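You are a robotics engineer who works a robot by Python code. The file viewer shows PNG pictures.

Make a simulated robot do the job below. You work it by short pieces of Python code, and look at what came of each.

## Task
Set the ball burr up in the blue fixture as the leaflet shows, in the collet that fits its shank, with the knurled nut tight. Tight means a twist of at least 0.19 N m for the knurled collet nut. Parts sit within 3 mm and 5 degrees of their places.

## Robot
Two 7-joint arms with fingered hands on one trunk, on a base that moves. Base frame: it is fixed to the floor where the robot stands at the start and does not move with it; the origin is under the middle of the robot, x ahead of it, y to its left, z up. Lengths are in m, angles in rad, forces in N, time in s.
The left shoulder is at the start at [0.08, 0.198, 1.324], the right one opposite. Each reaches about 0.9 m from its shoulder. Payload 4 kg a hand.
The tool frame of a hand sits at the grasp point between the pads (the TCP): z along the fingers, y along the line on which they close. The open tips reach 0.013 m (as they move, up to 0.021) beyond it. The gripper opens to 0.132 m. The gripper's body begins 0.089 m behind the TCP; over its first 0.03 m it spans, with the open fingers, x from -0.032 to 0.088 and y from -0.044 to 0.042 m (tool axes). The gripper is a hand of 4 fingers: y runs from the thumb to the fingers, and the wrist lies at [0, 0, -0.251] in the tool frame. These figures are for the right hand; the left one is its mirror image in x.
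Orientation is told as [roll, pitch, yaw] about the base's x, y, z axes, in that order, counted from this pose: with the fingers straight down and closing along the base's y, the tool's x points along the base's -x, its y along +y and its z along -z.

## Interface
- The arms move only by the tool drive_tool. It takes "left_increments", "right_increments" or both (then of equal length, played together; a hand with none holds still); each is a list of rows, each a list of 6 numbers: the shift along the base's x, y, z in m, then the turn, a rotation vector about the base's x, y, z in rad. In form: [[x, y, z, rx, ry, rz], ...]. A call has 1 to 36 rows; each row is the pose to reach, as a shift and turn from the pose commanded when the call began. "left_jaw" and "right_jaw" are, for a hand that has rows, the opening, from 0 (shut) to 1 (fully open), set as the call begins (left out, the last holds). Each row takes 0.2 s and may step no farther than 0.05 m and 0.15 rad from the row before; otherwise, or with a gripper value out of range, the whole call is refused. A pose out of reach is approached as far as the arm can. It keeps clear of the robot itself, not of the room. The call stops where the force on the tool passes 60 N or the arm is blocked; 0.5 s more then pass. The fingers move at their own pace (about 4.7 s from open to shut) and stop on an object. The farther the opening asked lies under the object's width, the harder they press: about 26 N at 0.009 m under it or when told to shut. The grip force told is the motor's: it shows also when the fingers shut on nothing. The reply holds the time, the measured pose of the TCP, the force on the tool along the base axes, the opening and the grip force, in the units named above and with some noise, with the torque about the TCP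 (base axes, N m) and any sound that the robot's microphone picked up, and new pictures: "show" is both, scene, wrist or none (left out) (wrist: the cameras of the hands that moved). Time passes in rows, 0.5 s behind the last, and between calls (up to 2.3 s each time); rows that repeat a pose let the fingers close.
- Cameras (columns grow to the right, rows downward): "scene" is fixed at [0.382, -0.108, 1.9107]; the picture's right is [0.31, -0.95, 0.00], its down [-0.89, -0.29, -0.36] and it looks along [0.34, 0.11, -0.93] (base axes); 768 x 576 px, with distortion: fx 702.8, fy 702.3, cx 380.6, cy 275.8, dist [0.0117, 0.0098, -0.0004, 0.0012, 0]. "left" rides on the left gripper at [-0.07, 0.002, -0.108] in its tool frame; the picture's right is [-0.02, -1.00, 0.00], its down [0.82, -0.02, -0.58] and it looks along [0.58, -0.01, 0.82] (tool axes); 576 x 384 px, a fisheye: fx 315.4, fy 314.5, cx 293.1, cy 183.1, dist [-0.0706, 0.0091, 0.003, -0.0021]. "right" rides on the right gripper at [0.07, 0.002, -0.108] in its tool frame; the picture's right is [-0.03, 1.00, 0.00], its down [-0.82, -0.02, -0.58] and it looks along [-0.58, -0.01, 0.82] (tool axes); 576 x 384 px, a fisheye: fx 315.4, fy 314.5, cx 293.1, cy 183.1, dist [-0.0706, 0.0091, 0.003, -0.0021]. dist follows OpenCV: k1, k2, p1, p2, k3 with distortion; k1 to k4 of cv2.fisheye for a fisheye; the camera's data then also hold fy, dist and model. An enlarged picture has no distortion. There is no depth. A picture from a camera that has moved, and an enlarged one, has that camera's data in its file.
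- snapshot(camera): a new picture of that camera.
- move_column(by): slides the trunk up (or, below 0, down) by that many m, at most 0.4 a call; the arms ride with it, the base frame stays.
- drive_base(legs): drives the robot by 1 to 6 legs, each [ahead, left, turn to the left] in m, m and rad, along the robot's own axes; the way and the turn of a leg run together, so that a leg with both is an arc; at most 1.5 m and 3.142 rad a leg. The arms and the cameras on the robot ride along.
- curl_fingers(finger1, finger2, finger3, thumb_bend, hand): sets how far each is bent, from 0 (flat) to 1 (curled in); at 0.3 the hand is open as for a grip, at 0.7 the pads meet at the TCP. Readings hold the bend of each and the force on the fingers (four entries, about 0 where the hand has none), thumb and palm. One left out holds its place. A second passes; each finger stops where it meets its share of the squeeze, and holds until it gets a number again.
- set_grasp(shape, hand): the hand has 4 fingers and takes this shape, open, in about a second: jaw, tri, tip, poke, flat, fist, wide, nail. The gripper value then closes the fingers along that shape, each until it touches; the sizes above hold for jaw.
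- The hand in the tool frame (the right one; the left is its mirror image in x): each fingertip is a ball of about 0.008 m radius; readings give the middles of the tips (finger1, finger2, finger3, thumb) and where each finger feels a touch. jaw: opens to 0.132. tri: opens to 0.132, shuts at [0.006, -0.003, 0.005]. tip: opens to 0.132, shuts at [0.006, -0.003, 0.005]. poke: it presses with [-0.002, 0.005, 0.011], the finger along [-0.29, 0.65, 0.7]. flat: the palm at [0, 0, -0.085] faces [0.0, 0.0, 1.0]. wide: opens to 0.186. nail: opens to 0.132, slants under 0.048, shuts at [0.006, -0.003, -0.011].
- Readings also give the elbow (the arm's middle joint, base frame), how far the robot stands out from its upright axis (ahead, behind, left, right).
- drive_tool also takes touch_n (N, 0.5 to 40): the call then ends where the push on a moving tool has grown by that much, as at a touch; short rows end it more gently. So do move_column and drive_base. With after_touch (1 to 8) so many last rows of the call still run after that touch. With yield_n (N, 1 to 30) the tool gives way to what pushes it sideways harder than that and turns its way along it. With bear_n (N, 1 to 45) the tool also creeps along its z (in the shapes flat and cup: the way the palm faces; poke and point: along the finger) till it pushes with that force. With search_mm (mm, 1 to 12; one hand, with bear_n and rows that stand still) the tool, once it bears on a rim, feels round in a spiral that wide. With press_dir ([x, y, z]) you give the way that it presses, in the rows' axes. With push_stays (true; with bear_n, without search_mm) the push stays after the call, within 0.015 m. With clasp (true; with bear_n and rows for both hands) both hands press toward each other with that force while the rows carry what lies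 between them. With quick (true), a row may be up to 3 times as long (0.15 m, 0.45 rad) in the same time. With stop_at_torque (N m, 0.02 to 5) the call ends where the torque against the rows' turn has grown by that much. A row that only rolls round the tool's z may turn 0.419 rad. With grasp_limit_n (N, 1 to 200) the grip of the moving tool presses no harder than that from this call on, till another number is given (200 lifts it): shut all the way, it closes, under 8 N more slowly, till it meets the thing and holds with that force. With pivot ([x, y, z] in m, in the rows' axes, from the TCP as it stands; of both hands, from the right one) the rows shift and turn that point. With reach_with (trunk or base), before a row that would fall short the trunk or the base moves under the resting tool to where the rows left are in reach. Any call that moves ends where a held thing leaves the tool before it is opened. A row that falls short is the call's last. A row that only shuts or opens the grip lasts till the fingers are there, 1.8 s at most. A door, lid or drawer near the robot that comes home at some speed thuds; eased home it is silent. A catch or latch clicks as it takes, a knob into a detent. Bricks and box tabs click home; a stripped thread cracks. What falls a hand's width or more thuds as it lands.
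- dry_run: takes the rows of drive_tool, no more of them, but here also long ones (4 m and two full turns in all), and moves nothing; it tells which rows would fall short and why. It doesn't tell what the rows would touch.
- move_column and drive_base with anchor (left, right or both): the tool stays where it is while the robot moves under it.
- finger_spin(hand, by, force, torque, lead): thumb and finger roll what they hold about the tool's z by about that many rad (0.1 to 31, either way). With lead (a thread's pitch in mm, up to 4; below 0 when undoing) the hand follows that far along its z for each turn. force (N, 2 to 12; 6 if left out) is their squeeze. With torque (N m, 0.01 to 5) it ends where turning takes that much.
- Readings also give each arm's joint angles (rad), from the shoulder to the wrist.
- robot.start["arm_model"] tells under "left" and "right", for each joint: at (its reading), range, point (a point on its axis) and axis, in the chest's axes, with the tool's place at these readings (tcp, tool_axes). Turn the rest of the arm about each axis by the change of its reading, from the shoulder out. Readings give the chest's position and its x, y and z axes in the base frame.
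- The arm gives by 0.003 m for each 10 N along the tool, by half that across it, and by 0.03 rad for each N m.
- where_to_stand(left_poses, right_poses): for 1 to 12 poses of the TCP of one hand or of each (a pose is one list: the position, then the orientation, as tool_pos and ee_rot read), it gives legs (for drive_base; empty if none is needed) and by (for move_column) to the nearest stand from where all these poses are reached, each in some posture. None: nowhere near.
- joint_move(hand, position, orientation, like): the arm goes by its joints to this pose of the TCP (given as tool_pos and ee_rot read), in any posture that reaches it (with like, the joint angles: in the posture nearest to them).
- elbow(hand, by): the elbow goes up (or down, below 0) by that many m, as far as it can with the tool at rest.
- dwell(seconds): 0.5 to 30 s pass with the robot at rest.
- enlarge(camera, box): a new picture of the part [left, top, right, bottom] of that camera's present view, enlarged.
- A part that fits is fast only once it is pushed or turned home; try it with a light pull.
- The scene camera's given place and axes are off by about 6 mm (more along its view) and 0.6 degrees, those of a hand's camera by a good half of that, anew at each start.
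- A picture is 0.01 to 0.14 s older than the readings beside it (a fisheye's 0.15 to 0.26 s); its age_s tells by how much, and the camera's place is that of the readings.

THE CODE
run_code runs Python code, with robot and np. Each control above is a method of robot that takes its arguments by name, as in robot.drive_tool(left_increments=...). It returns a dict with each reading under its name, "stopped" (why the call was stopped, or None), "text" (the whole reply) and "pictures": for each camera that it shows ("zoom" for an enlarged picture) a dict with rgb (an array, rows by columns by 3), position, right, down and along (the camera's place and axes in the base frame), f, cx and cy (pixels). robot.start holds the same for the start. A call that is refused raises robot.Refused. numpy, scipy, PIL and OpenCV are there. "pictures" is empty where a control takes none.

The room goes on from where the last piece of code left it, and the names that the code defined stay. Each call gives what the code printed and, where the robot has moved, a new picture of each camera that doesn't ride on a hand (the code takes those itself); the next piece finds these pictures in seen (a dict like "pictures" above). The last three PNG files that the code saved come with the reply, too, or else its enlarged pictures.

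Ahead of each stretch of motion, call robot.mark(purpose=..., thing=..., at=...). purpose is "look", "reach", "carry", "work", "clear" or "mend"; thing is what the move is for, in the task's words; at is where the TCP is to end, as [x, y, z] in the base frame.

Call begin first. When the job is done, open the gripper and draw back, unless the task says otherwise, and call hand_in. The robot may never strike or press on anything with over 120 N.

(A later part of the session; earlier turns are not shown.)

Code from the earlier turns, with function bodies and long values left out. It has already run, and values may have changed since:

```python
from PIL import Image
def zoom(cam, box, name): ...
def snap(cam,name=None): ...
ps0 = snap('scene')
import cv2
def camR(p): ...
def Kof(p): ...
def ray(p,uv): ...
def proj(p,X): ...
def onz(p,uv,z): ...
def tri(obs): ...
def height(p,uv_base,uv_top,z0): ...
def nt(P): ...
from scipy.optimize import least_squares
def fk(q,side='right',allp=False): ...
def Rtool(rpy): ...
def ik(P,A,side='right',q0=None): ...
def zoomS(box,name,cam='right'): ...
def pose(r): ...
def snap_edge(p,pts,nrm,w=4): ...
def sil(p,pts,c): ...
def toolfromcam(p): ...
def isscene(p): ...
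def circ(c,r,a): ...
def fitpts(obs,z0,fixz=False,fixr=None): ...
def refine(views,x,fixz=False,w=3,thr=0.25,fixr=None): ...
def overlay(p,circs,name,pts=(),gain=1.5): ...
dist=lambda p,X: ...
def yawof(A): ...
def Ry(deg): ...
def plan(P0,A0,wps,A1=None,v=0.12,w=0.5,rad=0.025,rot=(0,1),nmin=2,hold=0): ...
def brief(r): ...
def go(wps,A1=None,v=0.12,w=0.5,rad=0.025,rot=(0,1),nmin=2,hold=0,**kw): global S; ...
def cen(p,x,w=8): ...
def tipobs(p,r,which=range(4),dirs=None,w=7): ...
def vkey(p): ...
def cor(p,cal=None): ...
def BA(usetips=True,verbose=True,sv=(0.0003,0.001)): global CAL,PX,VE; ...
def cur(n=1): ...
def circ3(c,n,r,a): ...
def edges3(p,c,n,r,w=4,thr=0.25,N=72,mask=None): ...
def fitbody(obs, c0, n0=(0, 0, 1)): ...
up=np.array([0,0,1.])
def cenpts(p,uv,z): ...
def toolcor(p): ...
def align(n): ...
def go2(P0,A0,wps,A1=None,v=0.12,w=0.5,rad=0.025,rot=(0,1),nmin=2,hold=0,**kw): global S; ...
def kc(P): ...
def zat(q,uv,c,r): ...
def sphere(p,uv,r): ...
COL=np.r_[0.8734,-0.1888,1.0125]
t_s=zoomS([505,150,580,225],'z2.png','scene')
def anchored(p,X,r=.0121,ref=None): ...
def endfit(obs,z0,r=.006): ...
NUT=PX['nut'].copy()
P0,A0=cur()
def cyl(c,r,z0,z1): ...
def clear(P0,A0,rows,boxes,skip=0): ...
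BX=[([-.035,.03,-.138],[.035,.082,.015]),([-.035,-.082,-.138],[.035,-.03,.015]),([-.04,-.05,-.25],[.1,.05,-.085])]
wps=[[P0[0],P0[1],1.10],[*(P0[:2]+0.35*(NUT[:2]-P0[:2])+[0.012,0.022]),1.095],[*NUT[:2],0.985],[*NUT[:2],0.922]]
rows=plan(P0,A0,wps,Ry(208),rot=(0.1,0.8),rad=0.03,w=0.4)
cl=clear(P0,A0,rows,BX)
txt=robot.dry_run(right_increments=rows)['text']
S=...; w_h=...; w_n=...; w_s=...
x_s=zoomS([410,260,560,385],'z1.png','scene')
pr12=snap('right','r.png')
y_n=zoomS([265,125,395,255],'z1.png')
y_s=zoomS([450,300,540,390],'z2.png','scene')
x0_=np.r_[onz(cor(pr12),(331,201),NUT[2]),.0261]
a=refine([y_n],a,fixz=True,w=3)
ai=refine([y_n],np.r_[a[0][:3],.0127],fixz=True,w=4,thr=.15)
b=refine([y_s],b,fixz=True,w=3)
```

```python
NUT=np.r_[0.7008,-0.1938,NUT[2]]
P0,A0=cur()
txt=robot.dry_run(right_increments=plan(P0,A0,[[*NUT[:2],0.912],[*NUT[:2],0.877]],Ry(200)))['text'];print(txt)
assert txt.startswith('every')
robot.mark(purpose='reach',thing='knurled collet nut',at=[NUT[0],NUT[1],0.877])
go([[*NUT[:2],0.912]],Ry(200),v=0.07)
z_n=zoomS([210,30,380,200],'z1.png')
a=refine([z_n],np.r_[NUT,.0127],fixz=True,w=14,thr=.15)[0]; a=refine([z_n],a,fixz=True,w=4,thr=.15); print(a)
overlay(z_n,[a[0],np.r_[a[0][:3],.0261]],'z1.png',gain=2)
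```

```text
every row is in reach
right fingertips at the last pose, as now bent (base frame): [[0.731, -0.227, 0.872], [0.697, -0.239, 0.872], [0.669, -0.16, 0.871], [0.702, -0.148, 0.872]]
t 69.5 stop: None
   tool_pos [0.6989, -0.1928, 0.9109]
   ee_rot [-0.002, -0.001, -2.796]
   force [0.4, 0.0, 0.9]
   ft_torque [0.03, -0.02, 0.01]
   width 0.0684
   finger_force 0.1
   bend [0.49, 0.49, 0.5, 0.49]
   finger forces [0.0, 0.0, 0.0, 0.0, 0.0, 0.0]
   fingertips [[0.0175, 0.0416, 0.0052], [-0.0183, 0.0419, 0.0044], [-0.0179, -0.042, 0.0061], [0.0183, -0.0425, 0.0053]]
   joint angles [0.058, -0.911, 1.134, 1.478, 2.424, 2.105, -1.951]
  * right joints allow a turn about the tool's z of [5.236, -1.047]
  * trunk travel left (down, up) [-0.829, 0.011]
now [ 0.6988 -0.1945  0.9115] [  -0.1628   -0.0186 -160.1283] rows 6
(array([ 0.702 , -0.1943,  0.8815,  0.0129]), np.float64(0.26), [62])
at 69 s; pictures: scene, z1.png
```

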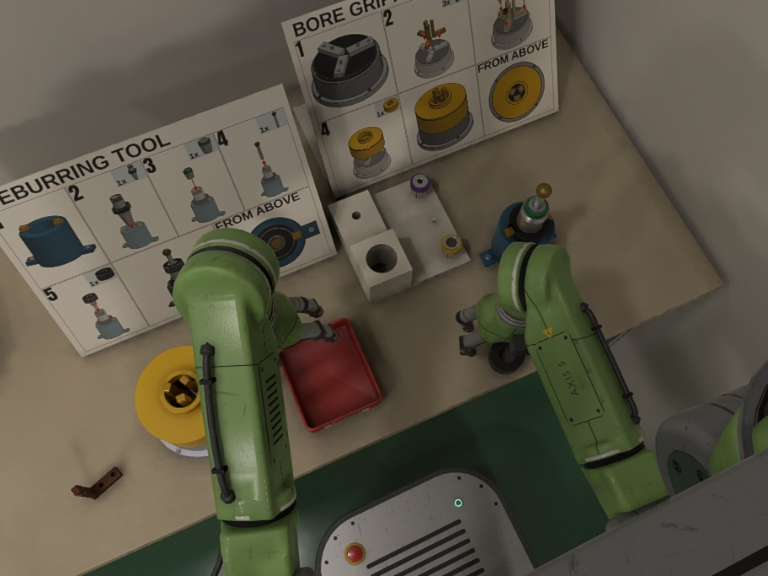

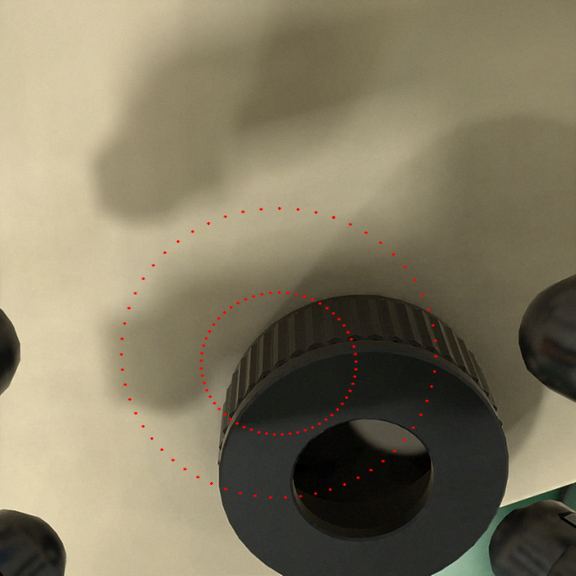

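```python
z_n=zoomS([240,90,400,250],'z1.png'); z_s=zoomS([460,315,550,405],'z2.png','scene')
pr13=snap('right','r.png')
best=None
for dx in np.arange(-.006,.0061,.003):
  for dy in np.arange(-.006,.0061,.003):
    a=refine([z_n],np.r_[0.687+dx,-0.214+dy,NUT[2],.0263],fixz=True,w=10,fixr=.0263)
    if best is None or a[1]<best[1]: best=a
a=refine([z_n],best[0],fixz=True,w=4); print('outer',a)
ai=refine([z_n],np.r_[a[0][:3],.0127],fixz=True,w=5,thr=.15); print('inner',ai, nt(ai[0][:3]))
b=refine([z_s],a[0],fixz=True,w=10,fixr=.0263); print('scene',b)
overlay(z_n,[a[0],ai[0]],'z1.png',gain=2);overlay(z_s,[a[0],ai[0]],'z2.png',gain=2)
```

```text
outer (array([ 0.686 , -0.2157,  0.8815,  0.0264]), np.float64(0.167), [71])
inner (array([ 0.6852, -0.2158,  0.8815,  0.0128]), np.float64(0.159), [72]) [[ 0.3659 -0.6182  0.8815]]
scene (array([ 0.6864, -0.2148,  0.8815,  0.0263]), np.float64(0.409), [65])
at 69 s; pictures: r.png, z1.png, z2.png
```

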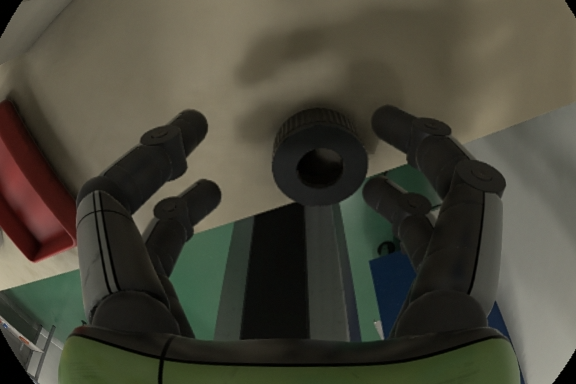

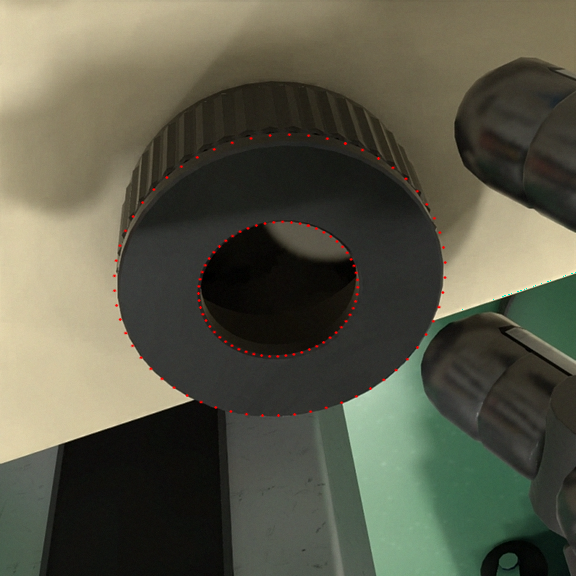

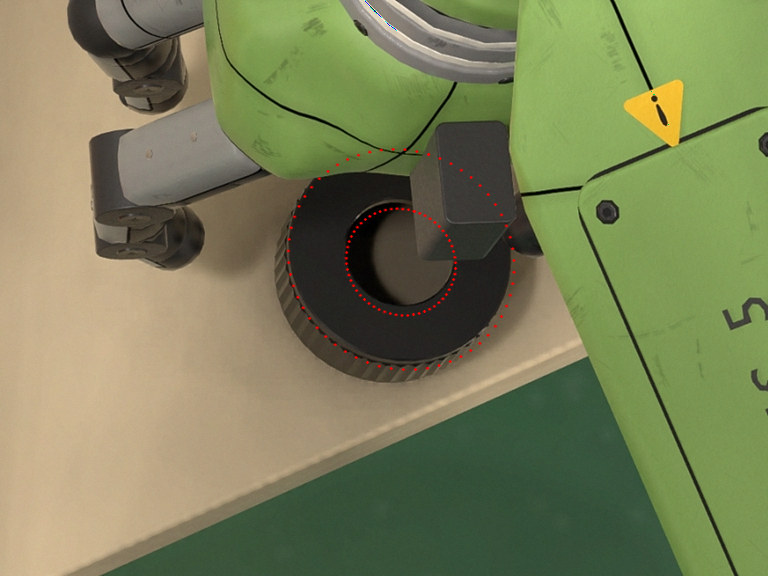

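```python
NUT=np.r_[0.6865,-0.2153,NUT[2]]
robot.mark(purpose='reach',thing='knurled collet nut',at=[NUT[0],NUT[1],0.878])
go([[*NUT[:2],0.906],[*NUT[:2],0.8785]],Ry(200),v=0.05,rad=0.009,right_jaw=0.46)
z_n=zoomS([200,70,390,260],'z1.png')
P,A=toolfromcam(z_n)
best=None
for dx in np.arange(-.003,.0031,.003):
  for dy in np.arange(-.003,.0031,.003):
    a=refine([z_n],np.r_[NUT[0]+dx,NUT[1]+dy,NUT[2],.0261],w=10,fixr=.0261)
    if best is None or a[1]<best[1]: best=a
a=refine([z_n],best[0],w=4,fixr=.0261); print(a,A.T@(a[0][:3]-P))
overlay(z_n,[a[0]],'z1.png',gain=2)
```

```text
t 70.7 stop: None
   tool_pos [0.6857, -0.2142, 0.8783]
   ee_rot [0.0, -0.003, -2.797]
   force [0.0, -0.4, -0.8]
   ft_torque [-0.03, 0.02, -0.02]
   width 0.06
   finger_force 0.1
   bend [0.52, 0.52, 0.52, 0.52]
   finger forces [0.0, 0.0, 0.0, 0.1, 0.1, 0.0]
   fingertips [[0.0181, 0.0382, 0.0056], [-0.0178, 0.0377, 0.0054], [-0.0177, -0.0379, 0.0047], [0.0177, -0.0382, 0.0038]]
   joint angles [0.094, -0.902, 0.984, 1.545, 2.484, 1.997, -1.929]
  * right joints allow a turn about the tool's z of [5.061, -1.047]
  * trunk travel left (down, up) [-0.829, 0.011]
now [ 0.687  -0.2155  0.8783] [  -0.0704   -0.2223 -160.0907] rows 5
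(array([ 0.6862, -0.2153,  0.8774,  0.0261]), np.float64(0.041), [72]) [-0.0007 -0.0004  0.0009]
at 71 s; pictures: scene, z1.png
```

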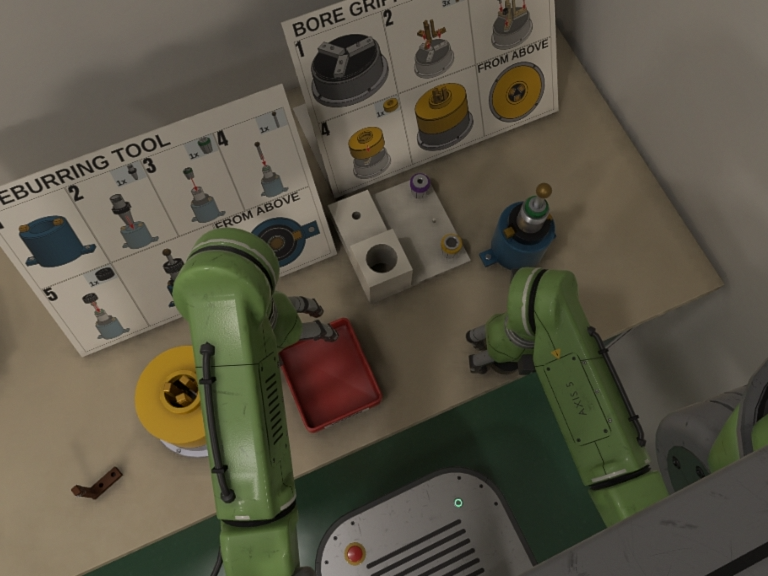

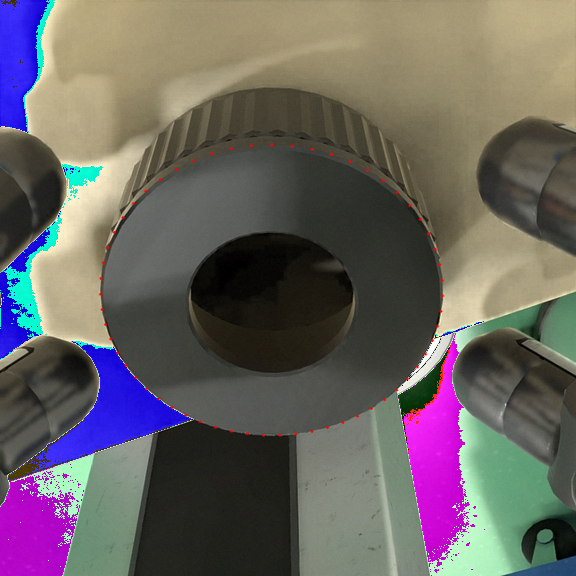

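```python
print(refine([z_n],np.r_[a[0][:3],.0127],w=6,fixr=.0127))
d=[0,0,-0.002,0,0,0]
S=robot.drive_tool(right_increments=[[0,0,-0.001,0,0,0]]+[d]*7,right_jaw=0.0,grasp_limit_n=18); brief(S)
A_n=zoomS([200,70,390,260],'z1.png')
P,A=toolfromcam(A_n)
a=refine([A_n],a[0],w=10,fixr=.0261);a=refine([A_n],a[0],w=4,fixr=.0261); print(a,A.T@(a[0][:3]-P))
wps=[[P[0],P[1],0.95],[*(P[:2]+0.5*(COL[:2]-P[:2])),1.065],[*(P[:2]+0.75*(COL[:2]-P[:2])),1.094],[*COL[:2],1.098]]
rows=plan(P,A,wps,Ry(195),v=0.09,rad=0.03)
print(clear(P,A,rows,BX+[([-.027,-.027,-.005],[.027,.027,.02])]))
print(robot.dry_run(right_increments=rows)['text'])
```

```text
(array([ 0.6865, -0.2152,  0.8779,  0.0127]), np.float64(0.053), [72])
t 72.7 stop: None
   tool_pos [0.6862, -0.2145, 0.8764]
   ee_rot [-0.001, -0.001, -2.797]
   force [0.0, 0.3, 0.6]
   mean force [-0.11, 0.2, -0.03]
   ft_torque [-0.02, -0.05, 0.0]
   width 0.033
   finger_force 12.9
   bend [0.6, 0.6, 0.61, 0.6]
   finger forces [11.2, 11.1, 10.1, 0.0, 11.8, 0.0]
   fingertips [[0.0187, 0.0245, 0.0055], [-0.0173, 0.0259, 0.0048], [-0.0194, -0.0228, 0.0057], [0.0186, -0.0243, 0.0051]]
   touch [[0.0155, 0.0203, 0.0043], [-0.017, 0.0212, 0.0052], [-0.0164, -0.0197, 0.0051], [0.0155, -0.0193, 0.0053]]
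   joint angles [0.093, -0.899, 0.979, 1.545, 2.489, 1.986, -1.923]
  * right joints allow a turn about the tool's z of [5.061, -1.047]
  * trunk travel left (down, up) [-0.829, 0.011]
(array([ 0.6854, -0.216 ,  0.8781,  0.0261]), np.float64(0.221), [43]) [-0.0008  0.001   0.0001]
{'burr': (np.float64(0.01), 14), 'holder': (np.float64(0.053), 11), 'fix': (np.float64(0.043), 0), 'yellow': (np.float64(0.088), 0), 'block': (np.float64(0.091), 6)}
right hand would fall short: row 8, 9, 10, 11, 12, 13, 14, 15, 16, 17, 18 (row 8: the arm would meet the robot's body; short by 0.006 m and 0.0 rad; another posture of the arm reaches the last pose; with reach_with the robot looks for a place from which the rows are in reach)
right fingertips at the last pose, as now bent (base frame): [[0.899, -0.208, 1.092], [0.864, -0.218, 1.092], [0.852, -0.171, 1.092], [0.887, -0.16, 1.092]]
at 73 s; pictures: scene, z1.png
```

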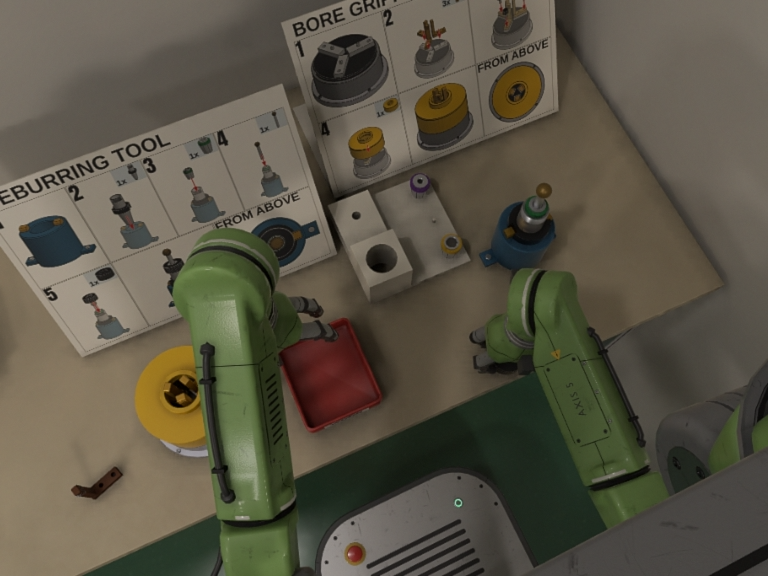

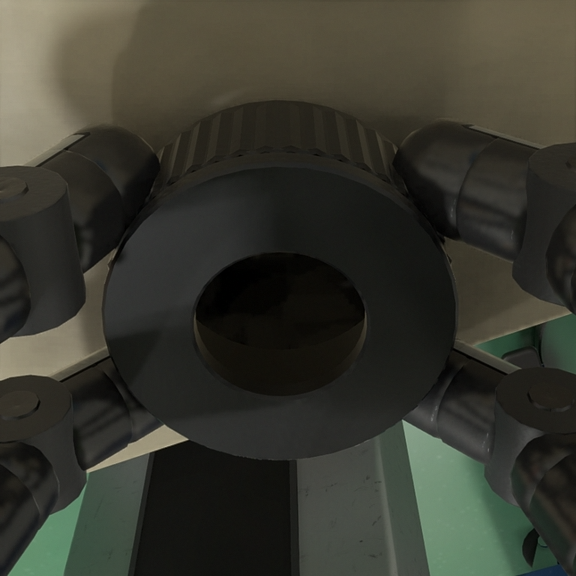

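```python
def overlay(p,circs,name,pts=(),gain=1.5,q=None):
    im=np.clip(p['rgb']*float(gain),0,255).astype(np.uint8).copy(); q=cor(p) if q is None else q
    for x in circs:
        for u in proj(q,circ(x,x[3],np.linspace(0,2*np.pi,60))): cv2.circle(im,(int(round(u[0]*8)),int(round(u[1]*8))),6,(255,0,0),-1,cv2.LINE_AA,3)
    Image.fromarray(im).save(name)
wps=[[P[0],P[1],0.93],[0.765,-0.15,1.01],[0.825,-0.135,1.10],[*COL[:2],1.10]]
rows=plan(P,A,wps,Ry(195),v=0.09,rad=0.03)
cl=clear(P,A,rows,BX+[([-.027,-.027,-.005],[.027,.027,.022])]);print(cl)
txt=robot.dry_run(right_increments=rows)['text'];print(txt)
if txt.startswith('every') and min(v[0] for v in cl.values())>0.008:
    robot.mark(purpose='carry',thing='knurled collet nut',at=[COL[0],COL[1],1.016])
    go(wps,Ry(195),v=0.09,rad=0.03)
    S14=S
    B_n=zoomS([200,70,390,260],'z1.png'); B_f=zoomS([215,0,365,150],'z2.png'); B_s=zoomS([500,145,600,245],'z3.png','scene')
```

```text
{'burr': (np.float64(0.003), 13), 'holder': (np.float64(0.023), 11), 'fix': (np.float64(0.039), 8), 'yellow': (np.float64(0.085), 8), 'block': (np.float64(0.052), 7)}
every row is in reach
right fingertips at the last pose, as now bent (base frame): [[0.899, -0.208, 1.094], [0.864, -0.218, 1.094], [0.852, -0.171, 1.094], [0.887, -0.16, 1.094]]
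at 73 s; pictures: scene
```

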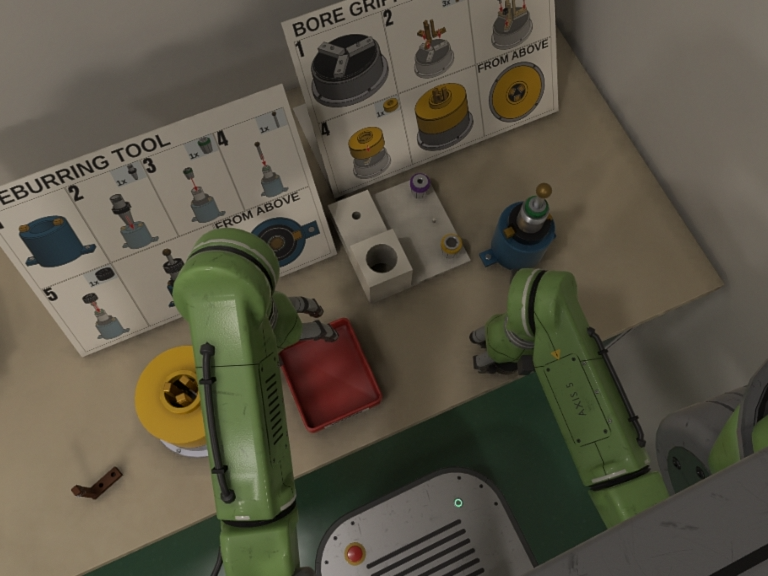

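```python
wps=[[P[0],P[1],0.93],[0.755,-0.15,1.015],[0.812,-0.135,1.103],[*COL[:2],1.10]]
rows=plan(P,A,wps,Ry(195),v=0.09,rad=0.025)
cl=clear(P,A,plan(P,A,wps,Ry(195),v=0.03,rad=0.025),BX+[([-.027,-.027,-.005],[.027,.027,.022])]);print(cl)
txt=robot.dry_run(right_increments=rows)['text'];print(txt)
if txt.startswith('every') and min(v[0] for v in cl.values())>0.008:
    robot.mark(purpose='carry',thing='knurled collet nut',at=[COL[0],COL[1],1.016])
    go(wps,Ry(195),v=0.09,rad=0.025)
    S14=S
    B_n=zoomS([200,70,390,260],'z1.png'); B_f=zoomS([215,0,365,150],'z2.png'); B_s=zoomS([500,145,600,245],'z3.png','scene')
```

```text
{'burr': (np.float64(0.012), 23), 'holder': (np.float64(0.033), 19), 'fix': (np.float64(0.042), 0), 'yellow': (np.float64(0.086), 0), 'block': (np.float64(0.054), 14)}
every row is in reach
right fingertips at the last pose, as now bent (base frame): [[0.899, -0.208, 1.094], [0.864, -0.218, 1.094], [0.852, -0.171, 1.094], [0.887, -0.16, 1.094]]
t 77.1 stop: None
   tool_pos [0.8733, -0.1889, 1.0982]
   ee_rot [0.003, 0.001, -2.883]
   force [-0.8, 0.9, -1.6]
   ft_torque [0.01, 0.01, 0.01]
   width 0.0333
   finger_force 17.9
   bend [0.6, 0.6, 0.61, 0.6]
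   finger forces [16.5, 17.0, 15.4, 0.0, 18.0, 0.1]
   fingertips [[0.0187, 0.0245, 0.0055], [-0.0186, 0.0251, 0.0041], [-0.0194, -0.0228, 0.0057], [0.0189, -0.0232, 0.0049]]
   touch [[0.0157, 0.0205, 0.0044], [-0.0161, 0.0211, 0.0037], [-0.0168, -0.0188, 0.0057], [0.0172, -0.0189, 0.0055]]
   joint angles [0.325, -0.36, 1.609, 0.799, 1.897, 2.803, -2.656]
  * right joints allow a turn about the tool's z of [5.585, -0.349]
  * trunk travel left (down, up) [-0.829, 0.011]
now [ 0.8748 -0.1896  1.0975] [   0.061     0.0539 -165.1009] rows 20
at 77 s; pictures: scene, z1.png, z2.png, z3.png
```

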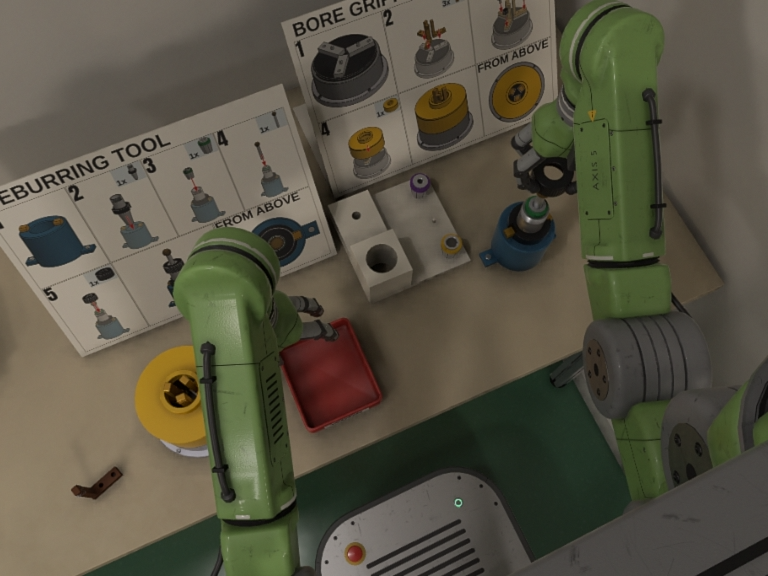

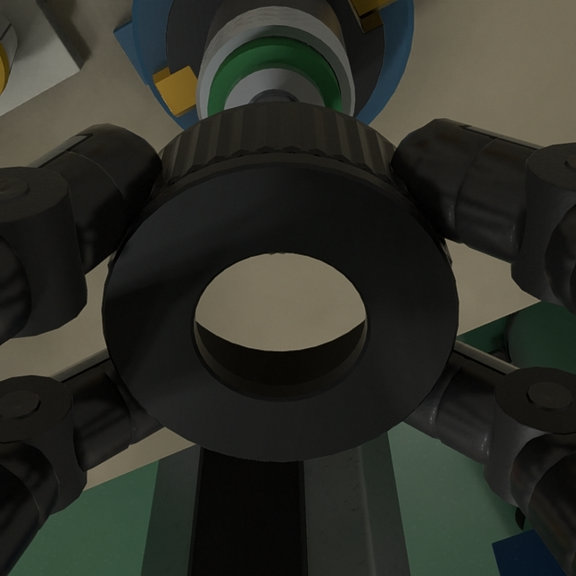

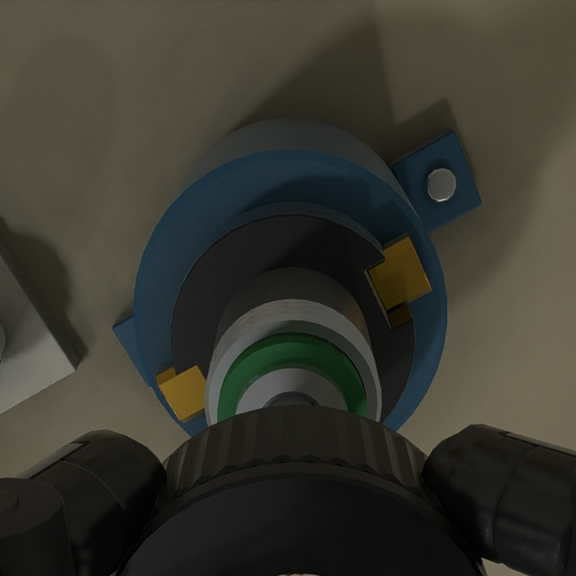

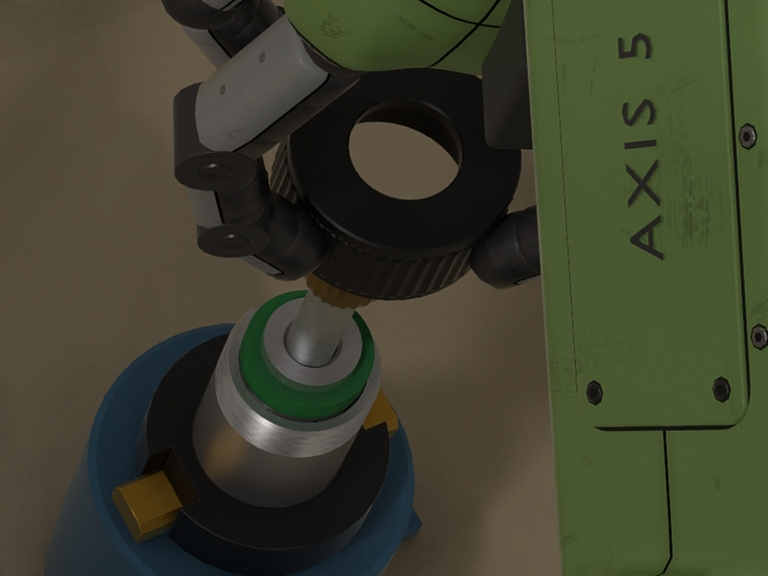

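```python
qs=anchored(B_s,COL,ref=t_s)
cc=fitpts([(B_f,[(236,412),(255,380),(291,367),(328,380),(348,410)])],COL[2],fixz=True,fixr=.0121);print('collet',cc)
rim=fitpts([(B_f,[(217,412),(240,355),(291,333),(345,355),(368,408)])],1.0,fixz=True,fixr=.0163);print('rim',rim)
fl=refine([B_f],np.r_[cc[0][:2],.9555,.0318],fixz=True,w=8);print('flange',fl)
fx=refine([B_f],np.r_[cc[0][:2],.937,.043],fixz=True,w=8);print('fix',fx)
qh=cor(B_n); sh=COL-cc[0][:3]; qh['position']=qh['position']+sh
eh=sil(B_n,[(193,329),(369,329),(280,253),(280,402),(215,280),(346,280)],(281,328))
es=sil(B_s,[(349,148),(405,199),(462,152),(365,184),(446,184),(405,100)],(405,150))
N,res=endfit([(qh,eh),(qs,es)],1.1,r=.0127);print('nut hole',N,N-COL,res)
Bc,res=tri([(anchored(w_s,COL,ref=t_s),(441,163.5)),(anchored(w_h,COL),(269,480.5))]);print('ball',Bc,Bc-COL,res)
P,A=toolfromcam(B_n);print(P+sh,A.T@(N-P-sh))
```

```text
seen [ 0.8734 -0.1886  1.0125  0.012 ]
collet (array([ 0.8726, -0.1901,  1.0125,  0.0121]), np.float64(0.038005037159328375))
rim (array([ 0.8718, -0.1904,  1.    ,  0.0163]), np.float64(0.04154446188698799))
flange (array([ 0.8722, -0.1901,  0.9555,  0.0315]), np.float64(0.115), [66])
fix (array([ 0.8726, -0.1894,  0.937 ,  0.0428]), np.float64(0.063), [71])
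nut hole [ 0.8761 -0.1892  1.105 ] [ 0.0027 -0.0004  0.0925] [-0.08 -0.22  0.22  0.31  0.2   0.07 -0.1  -0.05  0.07 -0.09  0.02 -0.21]
seen [ 0.8734 -0.1886  1.0125  0.012 ]
seen [ 0.8715 -0.1875  1.0125  0.0121]
ball [ 0.8731 -0.1886  1.0549] [-0.0003  0.0002  0.0424] [np.float64(2.228437180454322e-05), np.float64(2.2284371804623163e-05)]
[ 0.8756 -0.1883  1.0975] [ 0.0002  0.001  -0.0075]
at 77 s; pictures: none, as the robot has not moved
```

```python
qh=cor(B_n)
Nh=fitpts([(B_n,eh)],1.1,fixr=.0127)[0]; Nh=refine([B_n],Nh,fixr=.0127,w=2,thr=.1)[0]; print('size based',Nh,A.T@(Nh[:3]-P))
No=refine([B_n],np.r_[Nh[:3],.0261],fixr=.0261,w=5)[0]; print('outer',No,A.T@(No[:3]-P))
ns=fitpts([(B_s,es)],1.103,fixz=True)[0]; print('scene',ns)
ds=ns[:3]-cor(B_s)['position']; ds/=np.linalg.norm(ds); os_=qs['position']
cobs=np.r_[0.8723,-0.1902,1.0125]; dc=qh['position']-cobs; dc/=np.linalg.norm(dc)
base=Nh[:3]+(COL-cobs)
sol=np.linalg.lstsq(np.c_[dc,-ds],os_-base,rcond=None)[0]; N1=base+sol[0]*dc; N2=os_+sol[1]*ds; print(sol[0],N1-COL,N2-COL)
overlay(B_n,[Nh,No],'z1.png',gain=2.5);overlay(B_s,[ns],'z2.png',gain=2.5)
```

```text
size based [ 0.8764 -0.1903  1.1069  0.0127] [ 0.0014  0.001  -0.0094]
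outer [ 0.875  -0.1908  1.1038  0.0261] [-0.0001  0.0011 -0.0063]
scene [ 0.8772 -0.1893  1.103   0.0127]
-0.002925479815665169 [ 0.0031 -0.0003  0.0916] [ 0.0031 -0.0006  0.0917]
at 77 s; pictures: z1.png, z2.png
```

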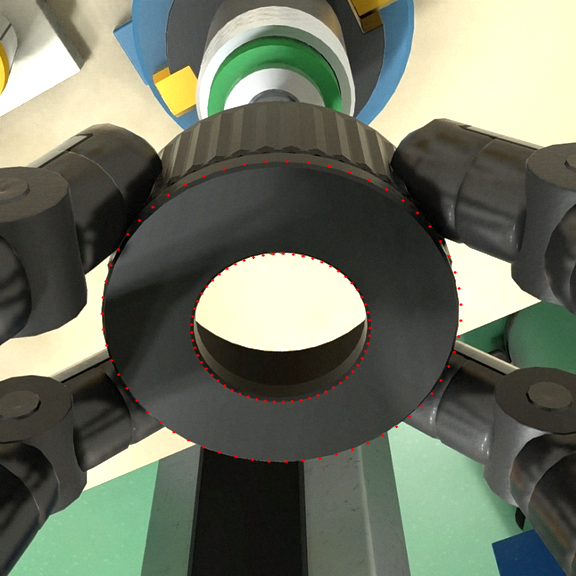

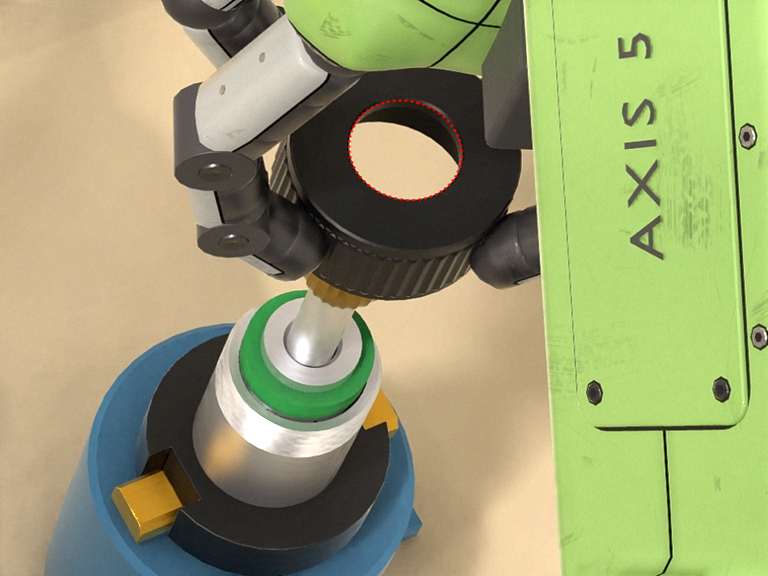

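```python
d=np.array([-0.0029,0.0005])
zs=[.002,.006]+list(np.arange(.011,.0701,.005))+[.070,.072]
rows=[[d[0]*min(1,i/3),d[1]*min(1,i/3),-z,0,0,0] for i,z in enumerate(zs,1)]
S=robot.drive_tool(right_increments=rows,touch_n=3); brief(S); print(cur()[0],yawof(cur()[1]))
C_n=zoomS([200,70,390,260],'z1.png'); C_f=zoomS([205,0,375,170],'z2.png'); C_s=zoomS([490,160,590,260],'z3.png','scene')
```

```text
t 80.8 stop: None
   tool_pos [0.8732, -0.1863, 1.0253]
   ee_rot [0.005, 0.003, -2.881]
   force [-0.4, 0.1, -0.7]
   ft_torque [0.04, -0.04, 0.0]
   width 0.0331
   finger_force 18.0
   bend [0.6, 0.6, 0.61, 0.6]
   finger forces [16.7, 16.8, 14.8, 0.0, 18.6, 0.0]
   fingertips [[0.0187, 0.0245, 0.0055], [-0.0186, 0.0251, 0.0041], [-0.0194, -0.0228, 0.0057], [0.0189, -0.0232, 0.0049]]
   touch [[0.0163, 0.021, 0.0049], [-0.0164, 0.0214, 0.0039], [-0.0158, -0.0193, 0.0056], [0.0172, -0.0194, 0.0047]]
   joint angles [0.318, -0.37, 1.361, 0.951, 2.14, 2.515, -2.405]
  * right joints allow a turn about the tool's z of [5.585, -0.698]
  * trunk travel left (down, up) [-0.829, 0.011]
[ 0.8724 -0.1885  1.0261] [   0.2517    0.1147 -164.9814]
at 81 s; pictures: scene, z1.png, z2.png, z3.png
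```

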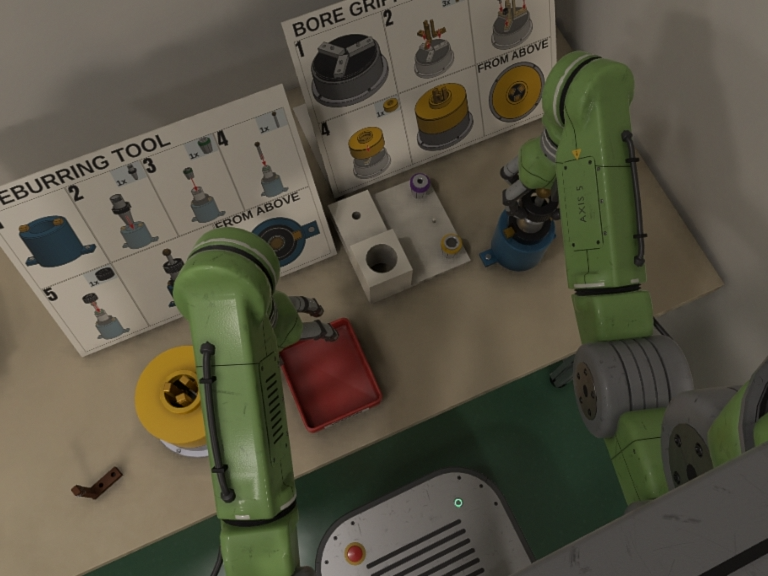

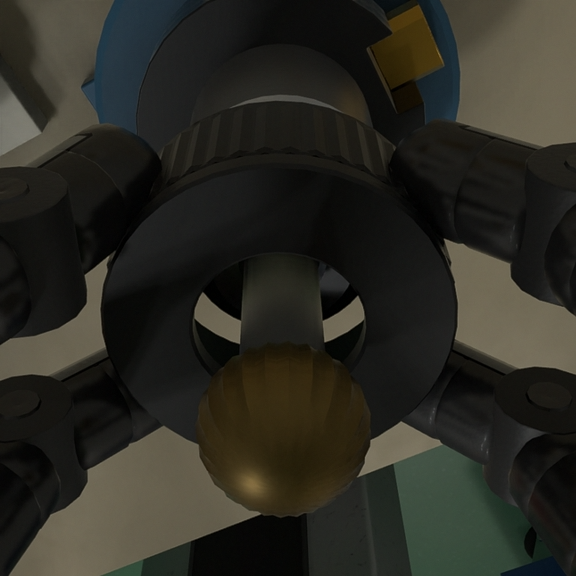

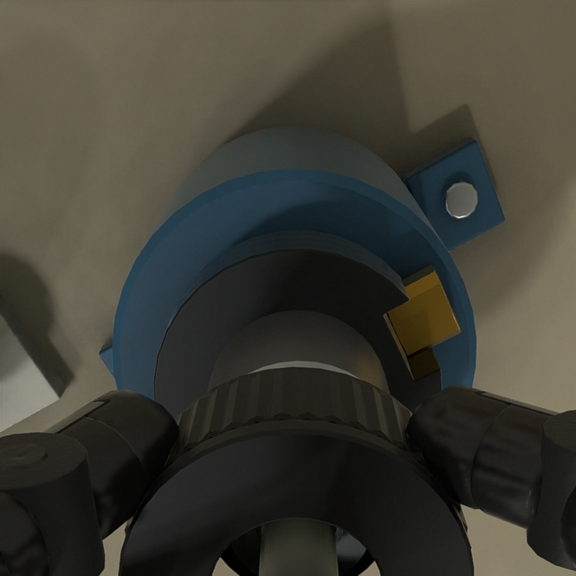

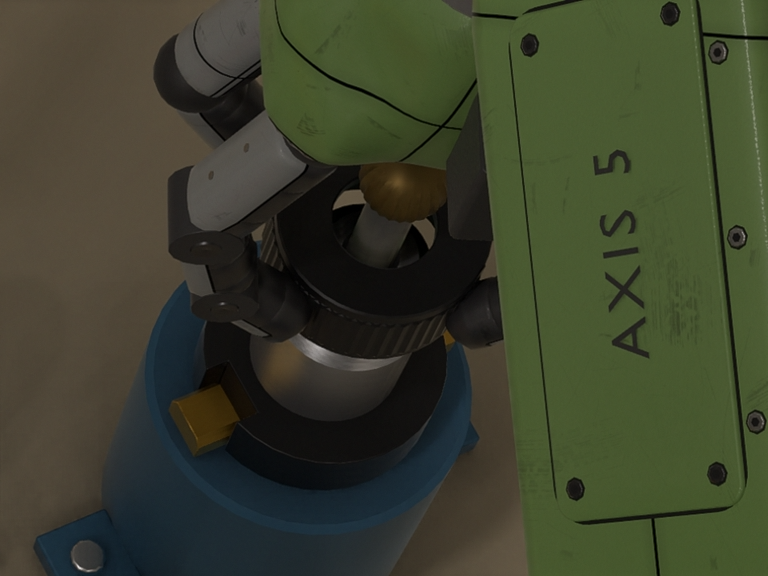

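```python
P,A=toolfromcam(C_n)
b=sphere(C_n,[(198,430),(371,430),(284,343),(284,517)],.0109); print('ball',b,A.T@(b-P))
fl=refine([C_f],np.r_[COL[:2],.9555,.0318],fixz=True,w=10);fl=refine([C_f],fl[0],fixz=True,w=3);print('flange',fl,A.T@(fl[0][:3]-P))
qh=cor(C_n); qh['position']=qh['position']+(Bc-b); qs=anchored(C_s,COL,ref=t_s)
eh=sil(C_n,[(192,329),(367,329),(215,279),(345,279),(240,261),(320,261)],(280,328))
es=sil(C_s,[(332,216),(385,268),(437,226),(347,253),(422,254),(345,186)],(385,220))
N,res=endfit([(qh,eh),(qs,es)],1.03,r=.0127);print('nut hole',N,N-COL,res, 'in tool',A.T@(N-P-(Bc-b)))
```

```text
ball [ 0.8717 -0.19    1.054 ] [-0.0009  0.0014 -0.0279]
flange (array([ 0.873 , -0.1895,  0.9555,  0.031 ]), np.float64(0.157), [54]) [0.0002 0.0009 0.0706]
seen [ 0.8734 -0.1886  1.0125  0.012 ]
nut hole [ 0.8729 -0.1882  1.0314] [-0.0005  0.0006  0.0189] [-0.17  0.07  0.16 -0.19 -0.11  0.07 -0.17 -1.07 -0.85  0.31  0.06 -1.12] in tool [-0.0011  0.0009 -0.0044]
at 81 s; pictures: none, as the robot has not moved
```

```python
rows=[[0.0004*min(1,i/2),-0.0004*min(1,i/2),-0.002*i,0,0,0] for i in range(1,12)]
S=robot.drive_tool(right_increments=rows,touch_n=4); brief(S); print(cur()[0],yawof(cur()[1]))
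D_n=zoomS([200,70,390,260],'z1.png'); D_s=zoomS([490,160,590,260],'z3.png','scene')
```

```text
t 83.2 stop: stopped in row 9 (right hand): the force on the tool changed by as much as was asked; the commanded pose now lies on the row's line, as far along as the tool got
   tool_pos [0.8713, -0.1892, 1.0129]
   ee_rot [0.001, 0.003, -2.883]
   force [-0.9, 0.0, -1.1]
   ft_torque [0.07, 0.03, -0.01]
   width 0.0332
   finger_force 17.8
   bend [0.6, 0.6, 0.61, 0.6]
   finger forces [17.1, 17.3, 15.6, 0.0, 18.5, 0.0]
   fingertips [[0.0187, 0.0245, 0.0055], [-0.0186, 0.0251, 0.0041], [-0.0194, -0.0228, 0.0057], [0.0189, -0.0232, 0.0049]]
   touch [[0.0162, 0.0209, 0.0052], [-0.015, 0.0206, 0.0042], [-0.0159, -0.0189, 0.0054], [0.0173, -0.0195, 0.0049]]
   joint angles [0.321, -0.363, 1.311, 0.972, 2.175, 2.473, -2.375]
  * right joints allow a turn about the tool's z of [5.585, -0.698]
  * trunk travel left (down, up) [-0.83, 0.01]
  * stopped in row 9 (right hand) the force on the tool changed by as much as was asked; the commanded pose now lies on the row's line, as far along as the tool got
[ 0.8723 -0.1893  1.0123] [   0.125     0.1353 -165.0818]
at 83 s; pictures: scene, z1.png, z3.png
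```

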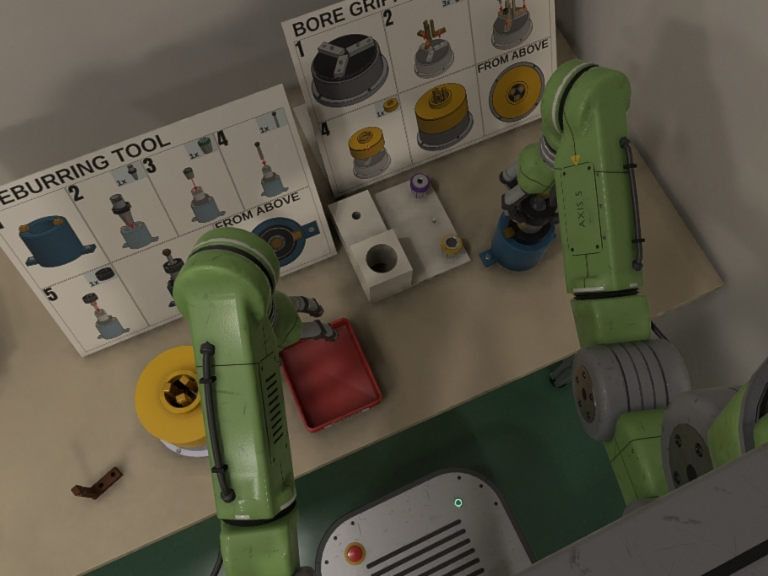

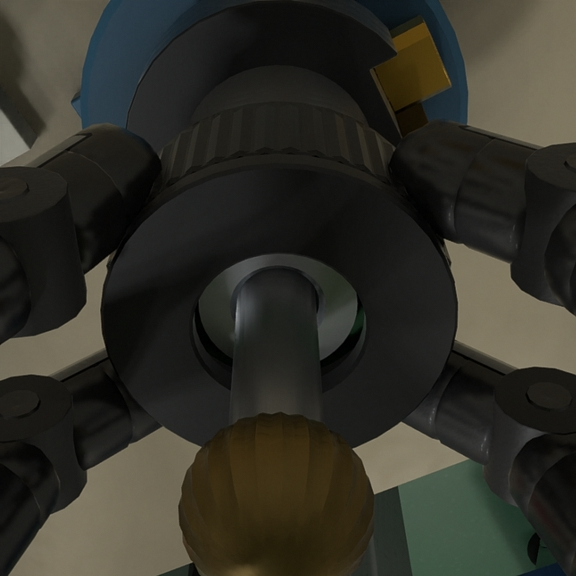

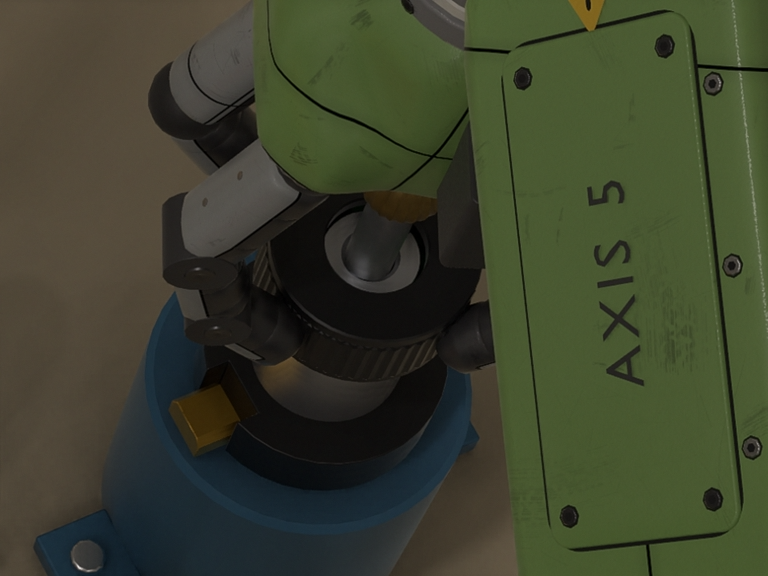

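```python
robot.mark(purpose='work',thing='knurled collet nut',at=[COL[0],COL[1],1.010])
P,A=cur(); piv=(A@np.array([-0.0003,0.0008,0])).tolist()
rows=[[0,0,0,0,0,-0.145*i] for i in range(1,37)]
S=robot.drive_tool(right_increments=rows,bear_n=4,stop_at_torque=0.15,pivot=piv); brief(S); print(cur()[0],yawof(cur()[1]))
E_n=zoomS([200,70,390,260],'z1.png'); E_s=zoomS([490,160,590,260],'z3.png','scene')
```

```text
t 91.1 stop: None
   tool_pos [0.8711, -0.1886, 1.0115]
   ee_rot [-0.001, -0.003, -1.822]
   force [1.5, 0.0, 3.9]
   ft_torque [0.0, 0.09, 0.0]
   width 0.033
   finger_force 18.6
   bend [0.6, 0.6, 0.61, 0.6]
   finger forces [18.3, 17.7, 16.9, 0.0, 18.7, 0.0]
   fingertips [[0.0187, 0.0245, 0.0055], [-0.0187, 0.0251, 0.0049], [-0.0194, -0.0228, 0.0057], [0.0189, -0.0232, 0.0049]]
   touch [[0.0157, 0.0212, 0.0055], [-0.016, 0.0209, 0.0048], [-0.0163, -0.0187, 0.0053], [0.0163, -0.0187, 0.0054]]
   joint angles [0.325, -0.15, 0.855, 1.361, 1.822, 2.885, 2.491]
  * right joints allow a turn about the tool's z of [0.349, -5.934]
  * trunk travel left (down, up) [-0.83, 0.01]
[ 0.8729 -0.1896  1.0103] [   0.0914   -0.151  -104.3258]
at 91 s; pictures: scene, z1.png, z3.png
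```

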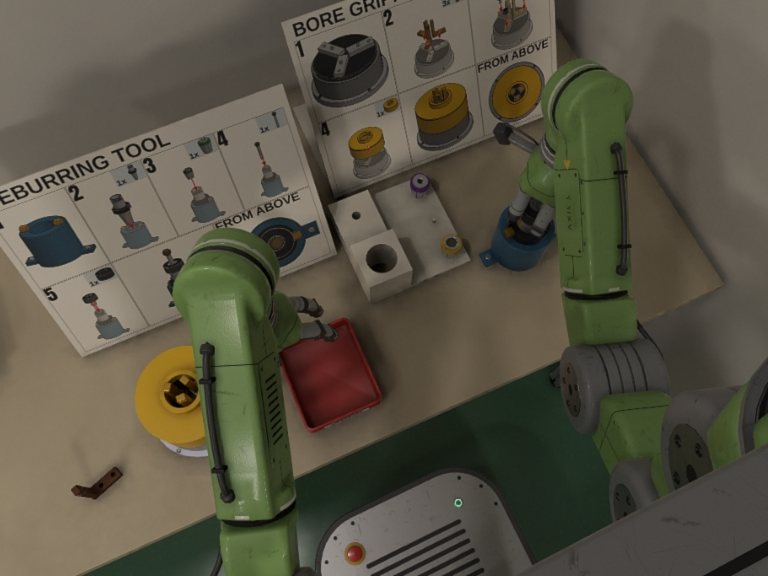

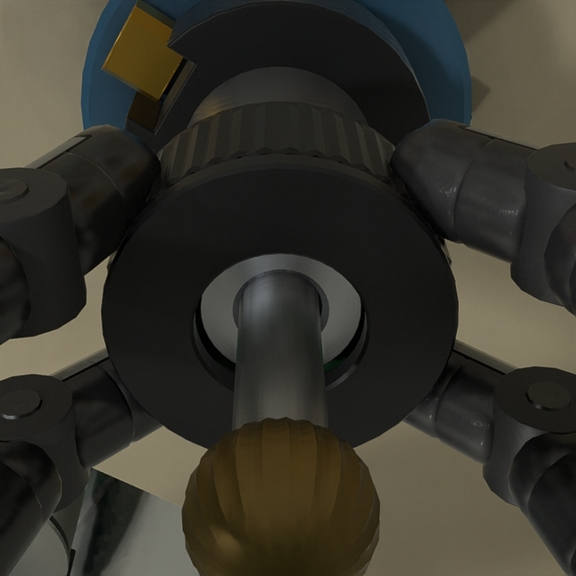

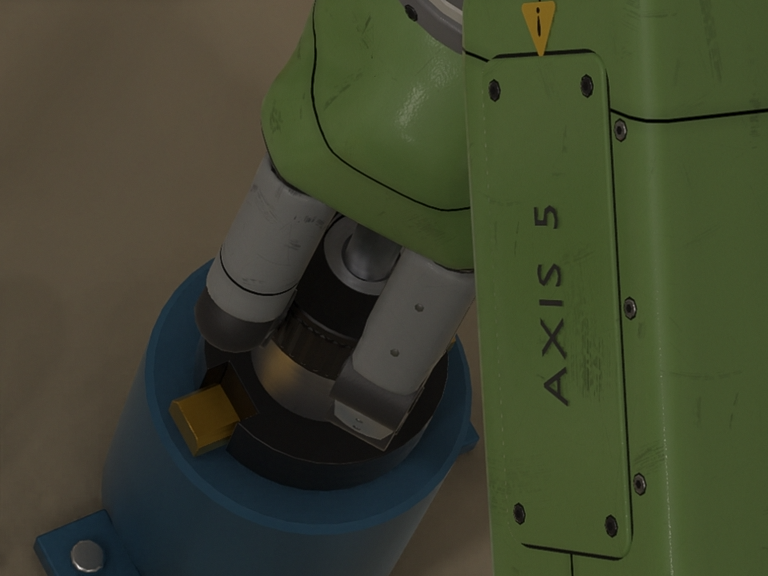

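```python
def ballin(p,guess):
    P,A=toolfromcam(p); q=cor(p); X=P+A@guess
    for w in (12,5,3):
        d=X-q['position']; d/=np.linalg.norm(d); e1=np.cross(d,up); e1/=np.linalg.norm(e1); e2=np.cross(d,e1); a=np.linspace(0,2*np.pi,48,endpoint=False)
        u=proj(q,X+.0108*(np.cos(a)[:,None]*e1+np.sin(a)[:,None]*e2)); n=u-proj(q,X); n/=np.linalg.norm(n,axis=1,keepdims=True)
        im=p['rgb'].astype(float); pp=dict(p); pp['rgb']=np.repeat(np.clip((im[...,:1]-im[...,2:])/(im[...,:1]+8),0,.5)*300,3,2)
        e,s=snap_edge(pp,u,n,w); ok=(s>0.5)&(e[:,1]<570); D=ray(q,e[ok])
        X=q['position']+least_squares(lambda c:(np.linalg.norm(np.cross(c,D),axis=1)-.0108)*1000,X-q['position'],x_scale=.001,loss='soft_l1',f_scale=.1).x
    return A.T@(X-P)
b0=ballin(D_n,np.array([0,.0005,-.042])); b1=ballin(E_n,np.array([0,.001,-.043])); print(b0,b1)
def roll(total,step,ease=True):
    n=int(np.ceil(abs(total)/step))+(1 if ease else 0); w=np.ones(n)
    if ease: w[0]=w[-1]=0.5
    return [[0,0,0,0,0,float(x)] for x in np.cumsum(w)/w.sum()*total]
def show(r): print('t',r['time'],r['stopped'],r['right_tool_pos'],r['right_ee_rot'],'F',r['right_force'],'T',r['right_ft_torque'],'w',r['right_width'],r['right_finger forces'],r.get("right joints allow a turn about the tool's z of"),[ (k,r[k]) for k in r if 'sound' in k or 'heard' in k])
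P,A=cur(); sh=A@np.array([-0.0002,0.0009,0])
S=robot.drive_tool(right_increments=[[sh[0],sh[1],0.0005,0,0,0]]*3,right_jaw=0.42); show(S)
assert max(S['right_finger forces'])<1
S=robot.drive_tool(right_increments=roll(5.6,0.38)); show(S)
F_n=zoomS([200,90,390,280],'z2.png'); print(ballin(F_n,b1))
S=robot.drive_tool(right_increments=[[0]*6],right_jaw=0.0,grasp_limit_n=12); show(S); print(S['right_fingertips'])
S=robot.drive_tool(right_increments=roll(-5.6,0.2),bear_n=2,stop_at_torque=0.12); brief(S)
G_n=zoomS([200,90,390,280],'z1.png'); print(ballin(G_n,b1))
```

```text
[ 0.0003  0.0005 -0.0431] [ 0.0005  0.0009 -0.0442]
t 92.2 None [0.871, -0.1888, 1.0111] [0.002, 0.0, -1.819] F [0.5, -0.2, 0.2] T [-0.04, 0.01, 0.02] w 0.0544 [0.0, 0.0, 0.0, 0.0, 0.0, 0.1] [0.349, -5.934] []
t 95.9 None [0.8716, -0.1884, 1.0116] [0.003, 0.001, -2.496] F [0.6, 0.1, -0.3] T [-0.02, -0.01, -0.02] w 0.0553 [0.1, 0.1, 0.0, 0.0, 0.0, 0.1] [6.109, -0.349] []
[ 0.0006  0.0004 -0.0445]
t 97.5 None [0.8715, -0.1883, 1.0112] [0.003, 0.0, -2.502] F [-0.1, 0.4, 0.4] T [-0.03, -0.04, 0.0] w 0.0353 [6.7, 6.5, 6.8, 0.1, 6.5, 0.1] [6.109, -0.349] []
[[0.0185, 0.025, 0.0045], [-0.0182, 0.0259, 0.0049], [-0.0185, -0.0242, 0.005], [0.0192, -0.0257, 0.0048]]
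t 103.8 stop: None
   tool_pos [0.8708, -0.1899, 1.0093]
   ee_rot [0.007, 0.003, -1.82]
   force [0.0, 0.2, 2.1]
   ft_torque [0.03, 0.03, 0.03]
   width 0.0353
   finger_force 8.5
   bend [0.6, 0.6, 0.61, 0.59]
   finger forces [9.5, 8.9, 10.7, 0.0, 10.3, 0.1]
   fingertips [[0.0185, 0.025, 0.0045], [-0.0177, 0.0265, 0.0043], [-0.0185, -0.0242, 0.005], [0.0179, -0.0236, 0.0047]]
   touch [[0.0149, 0.0213, 0.005], [-0.015, 0.0215, 0.004], [-0.0145, -0.02, 0.0045], [0.0143, -0.0209, 0.0057]]
   joint angles [0.325, -0.148, 0.848, 1.372, 1.829, 2.878, 2.496]
  * right joints allow a turn about the tool's z of [0.349, -5.934]
  * trunk travel left (down, up) [-0.83, 0.01]
[-0.0008  0.0004 -0.0452]
at 104 s; pictures: scene, z2.png, z1.png
```

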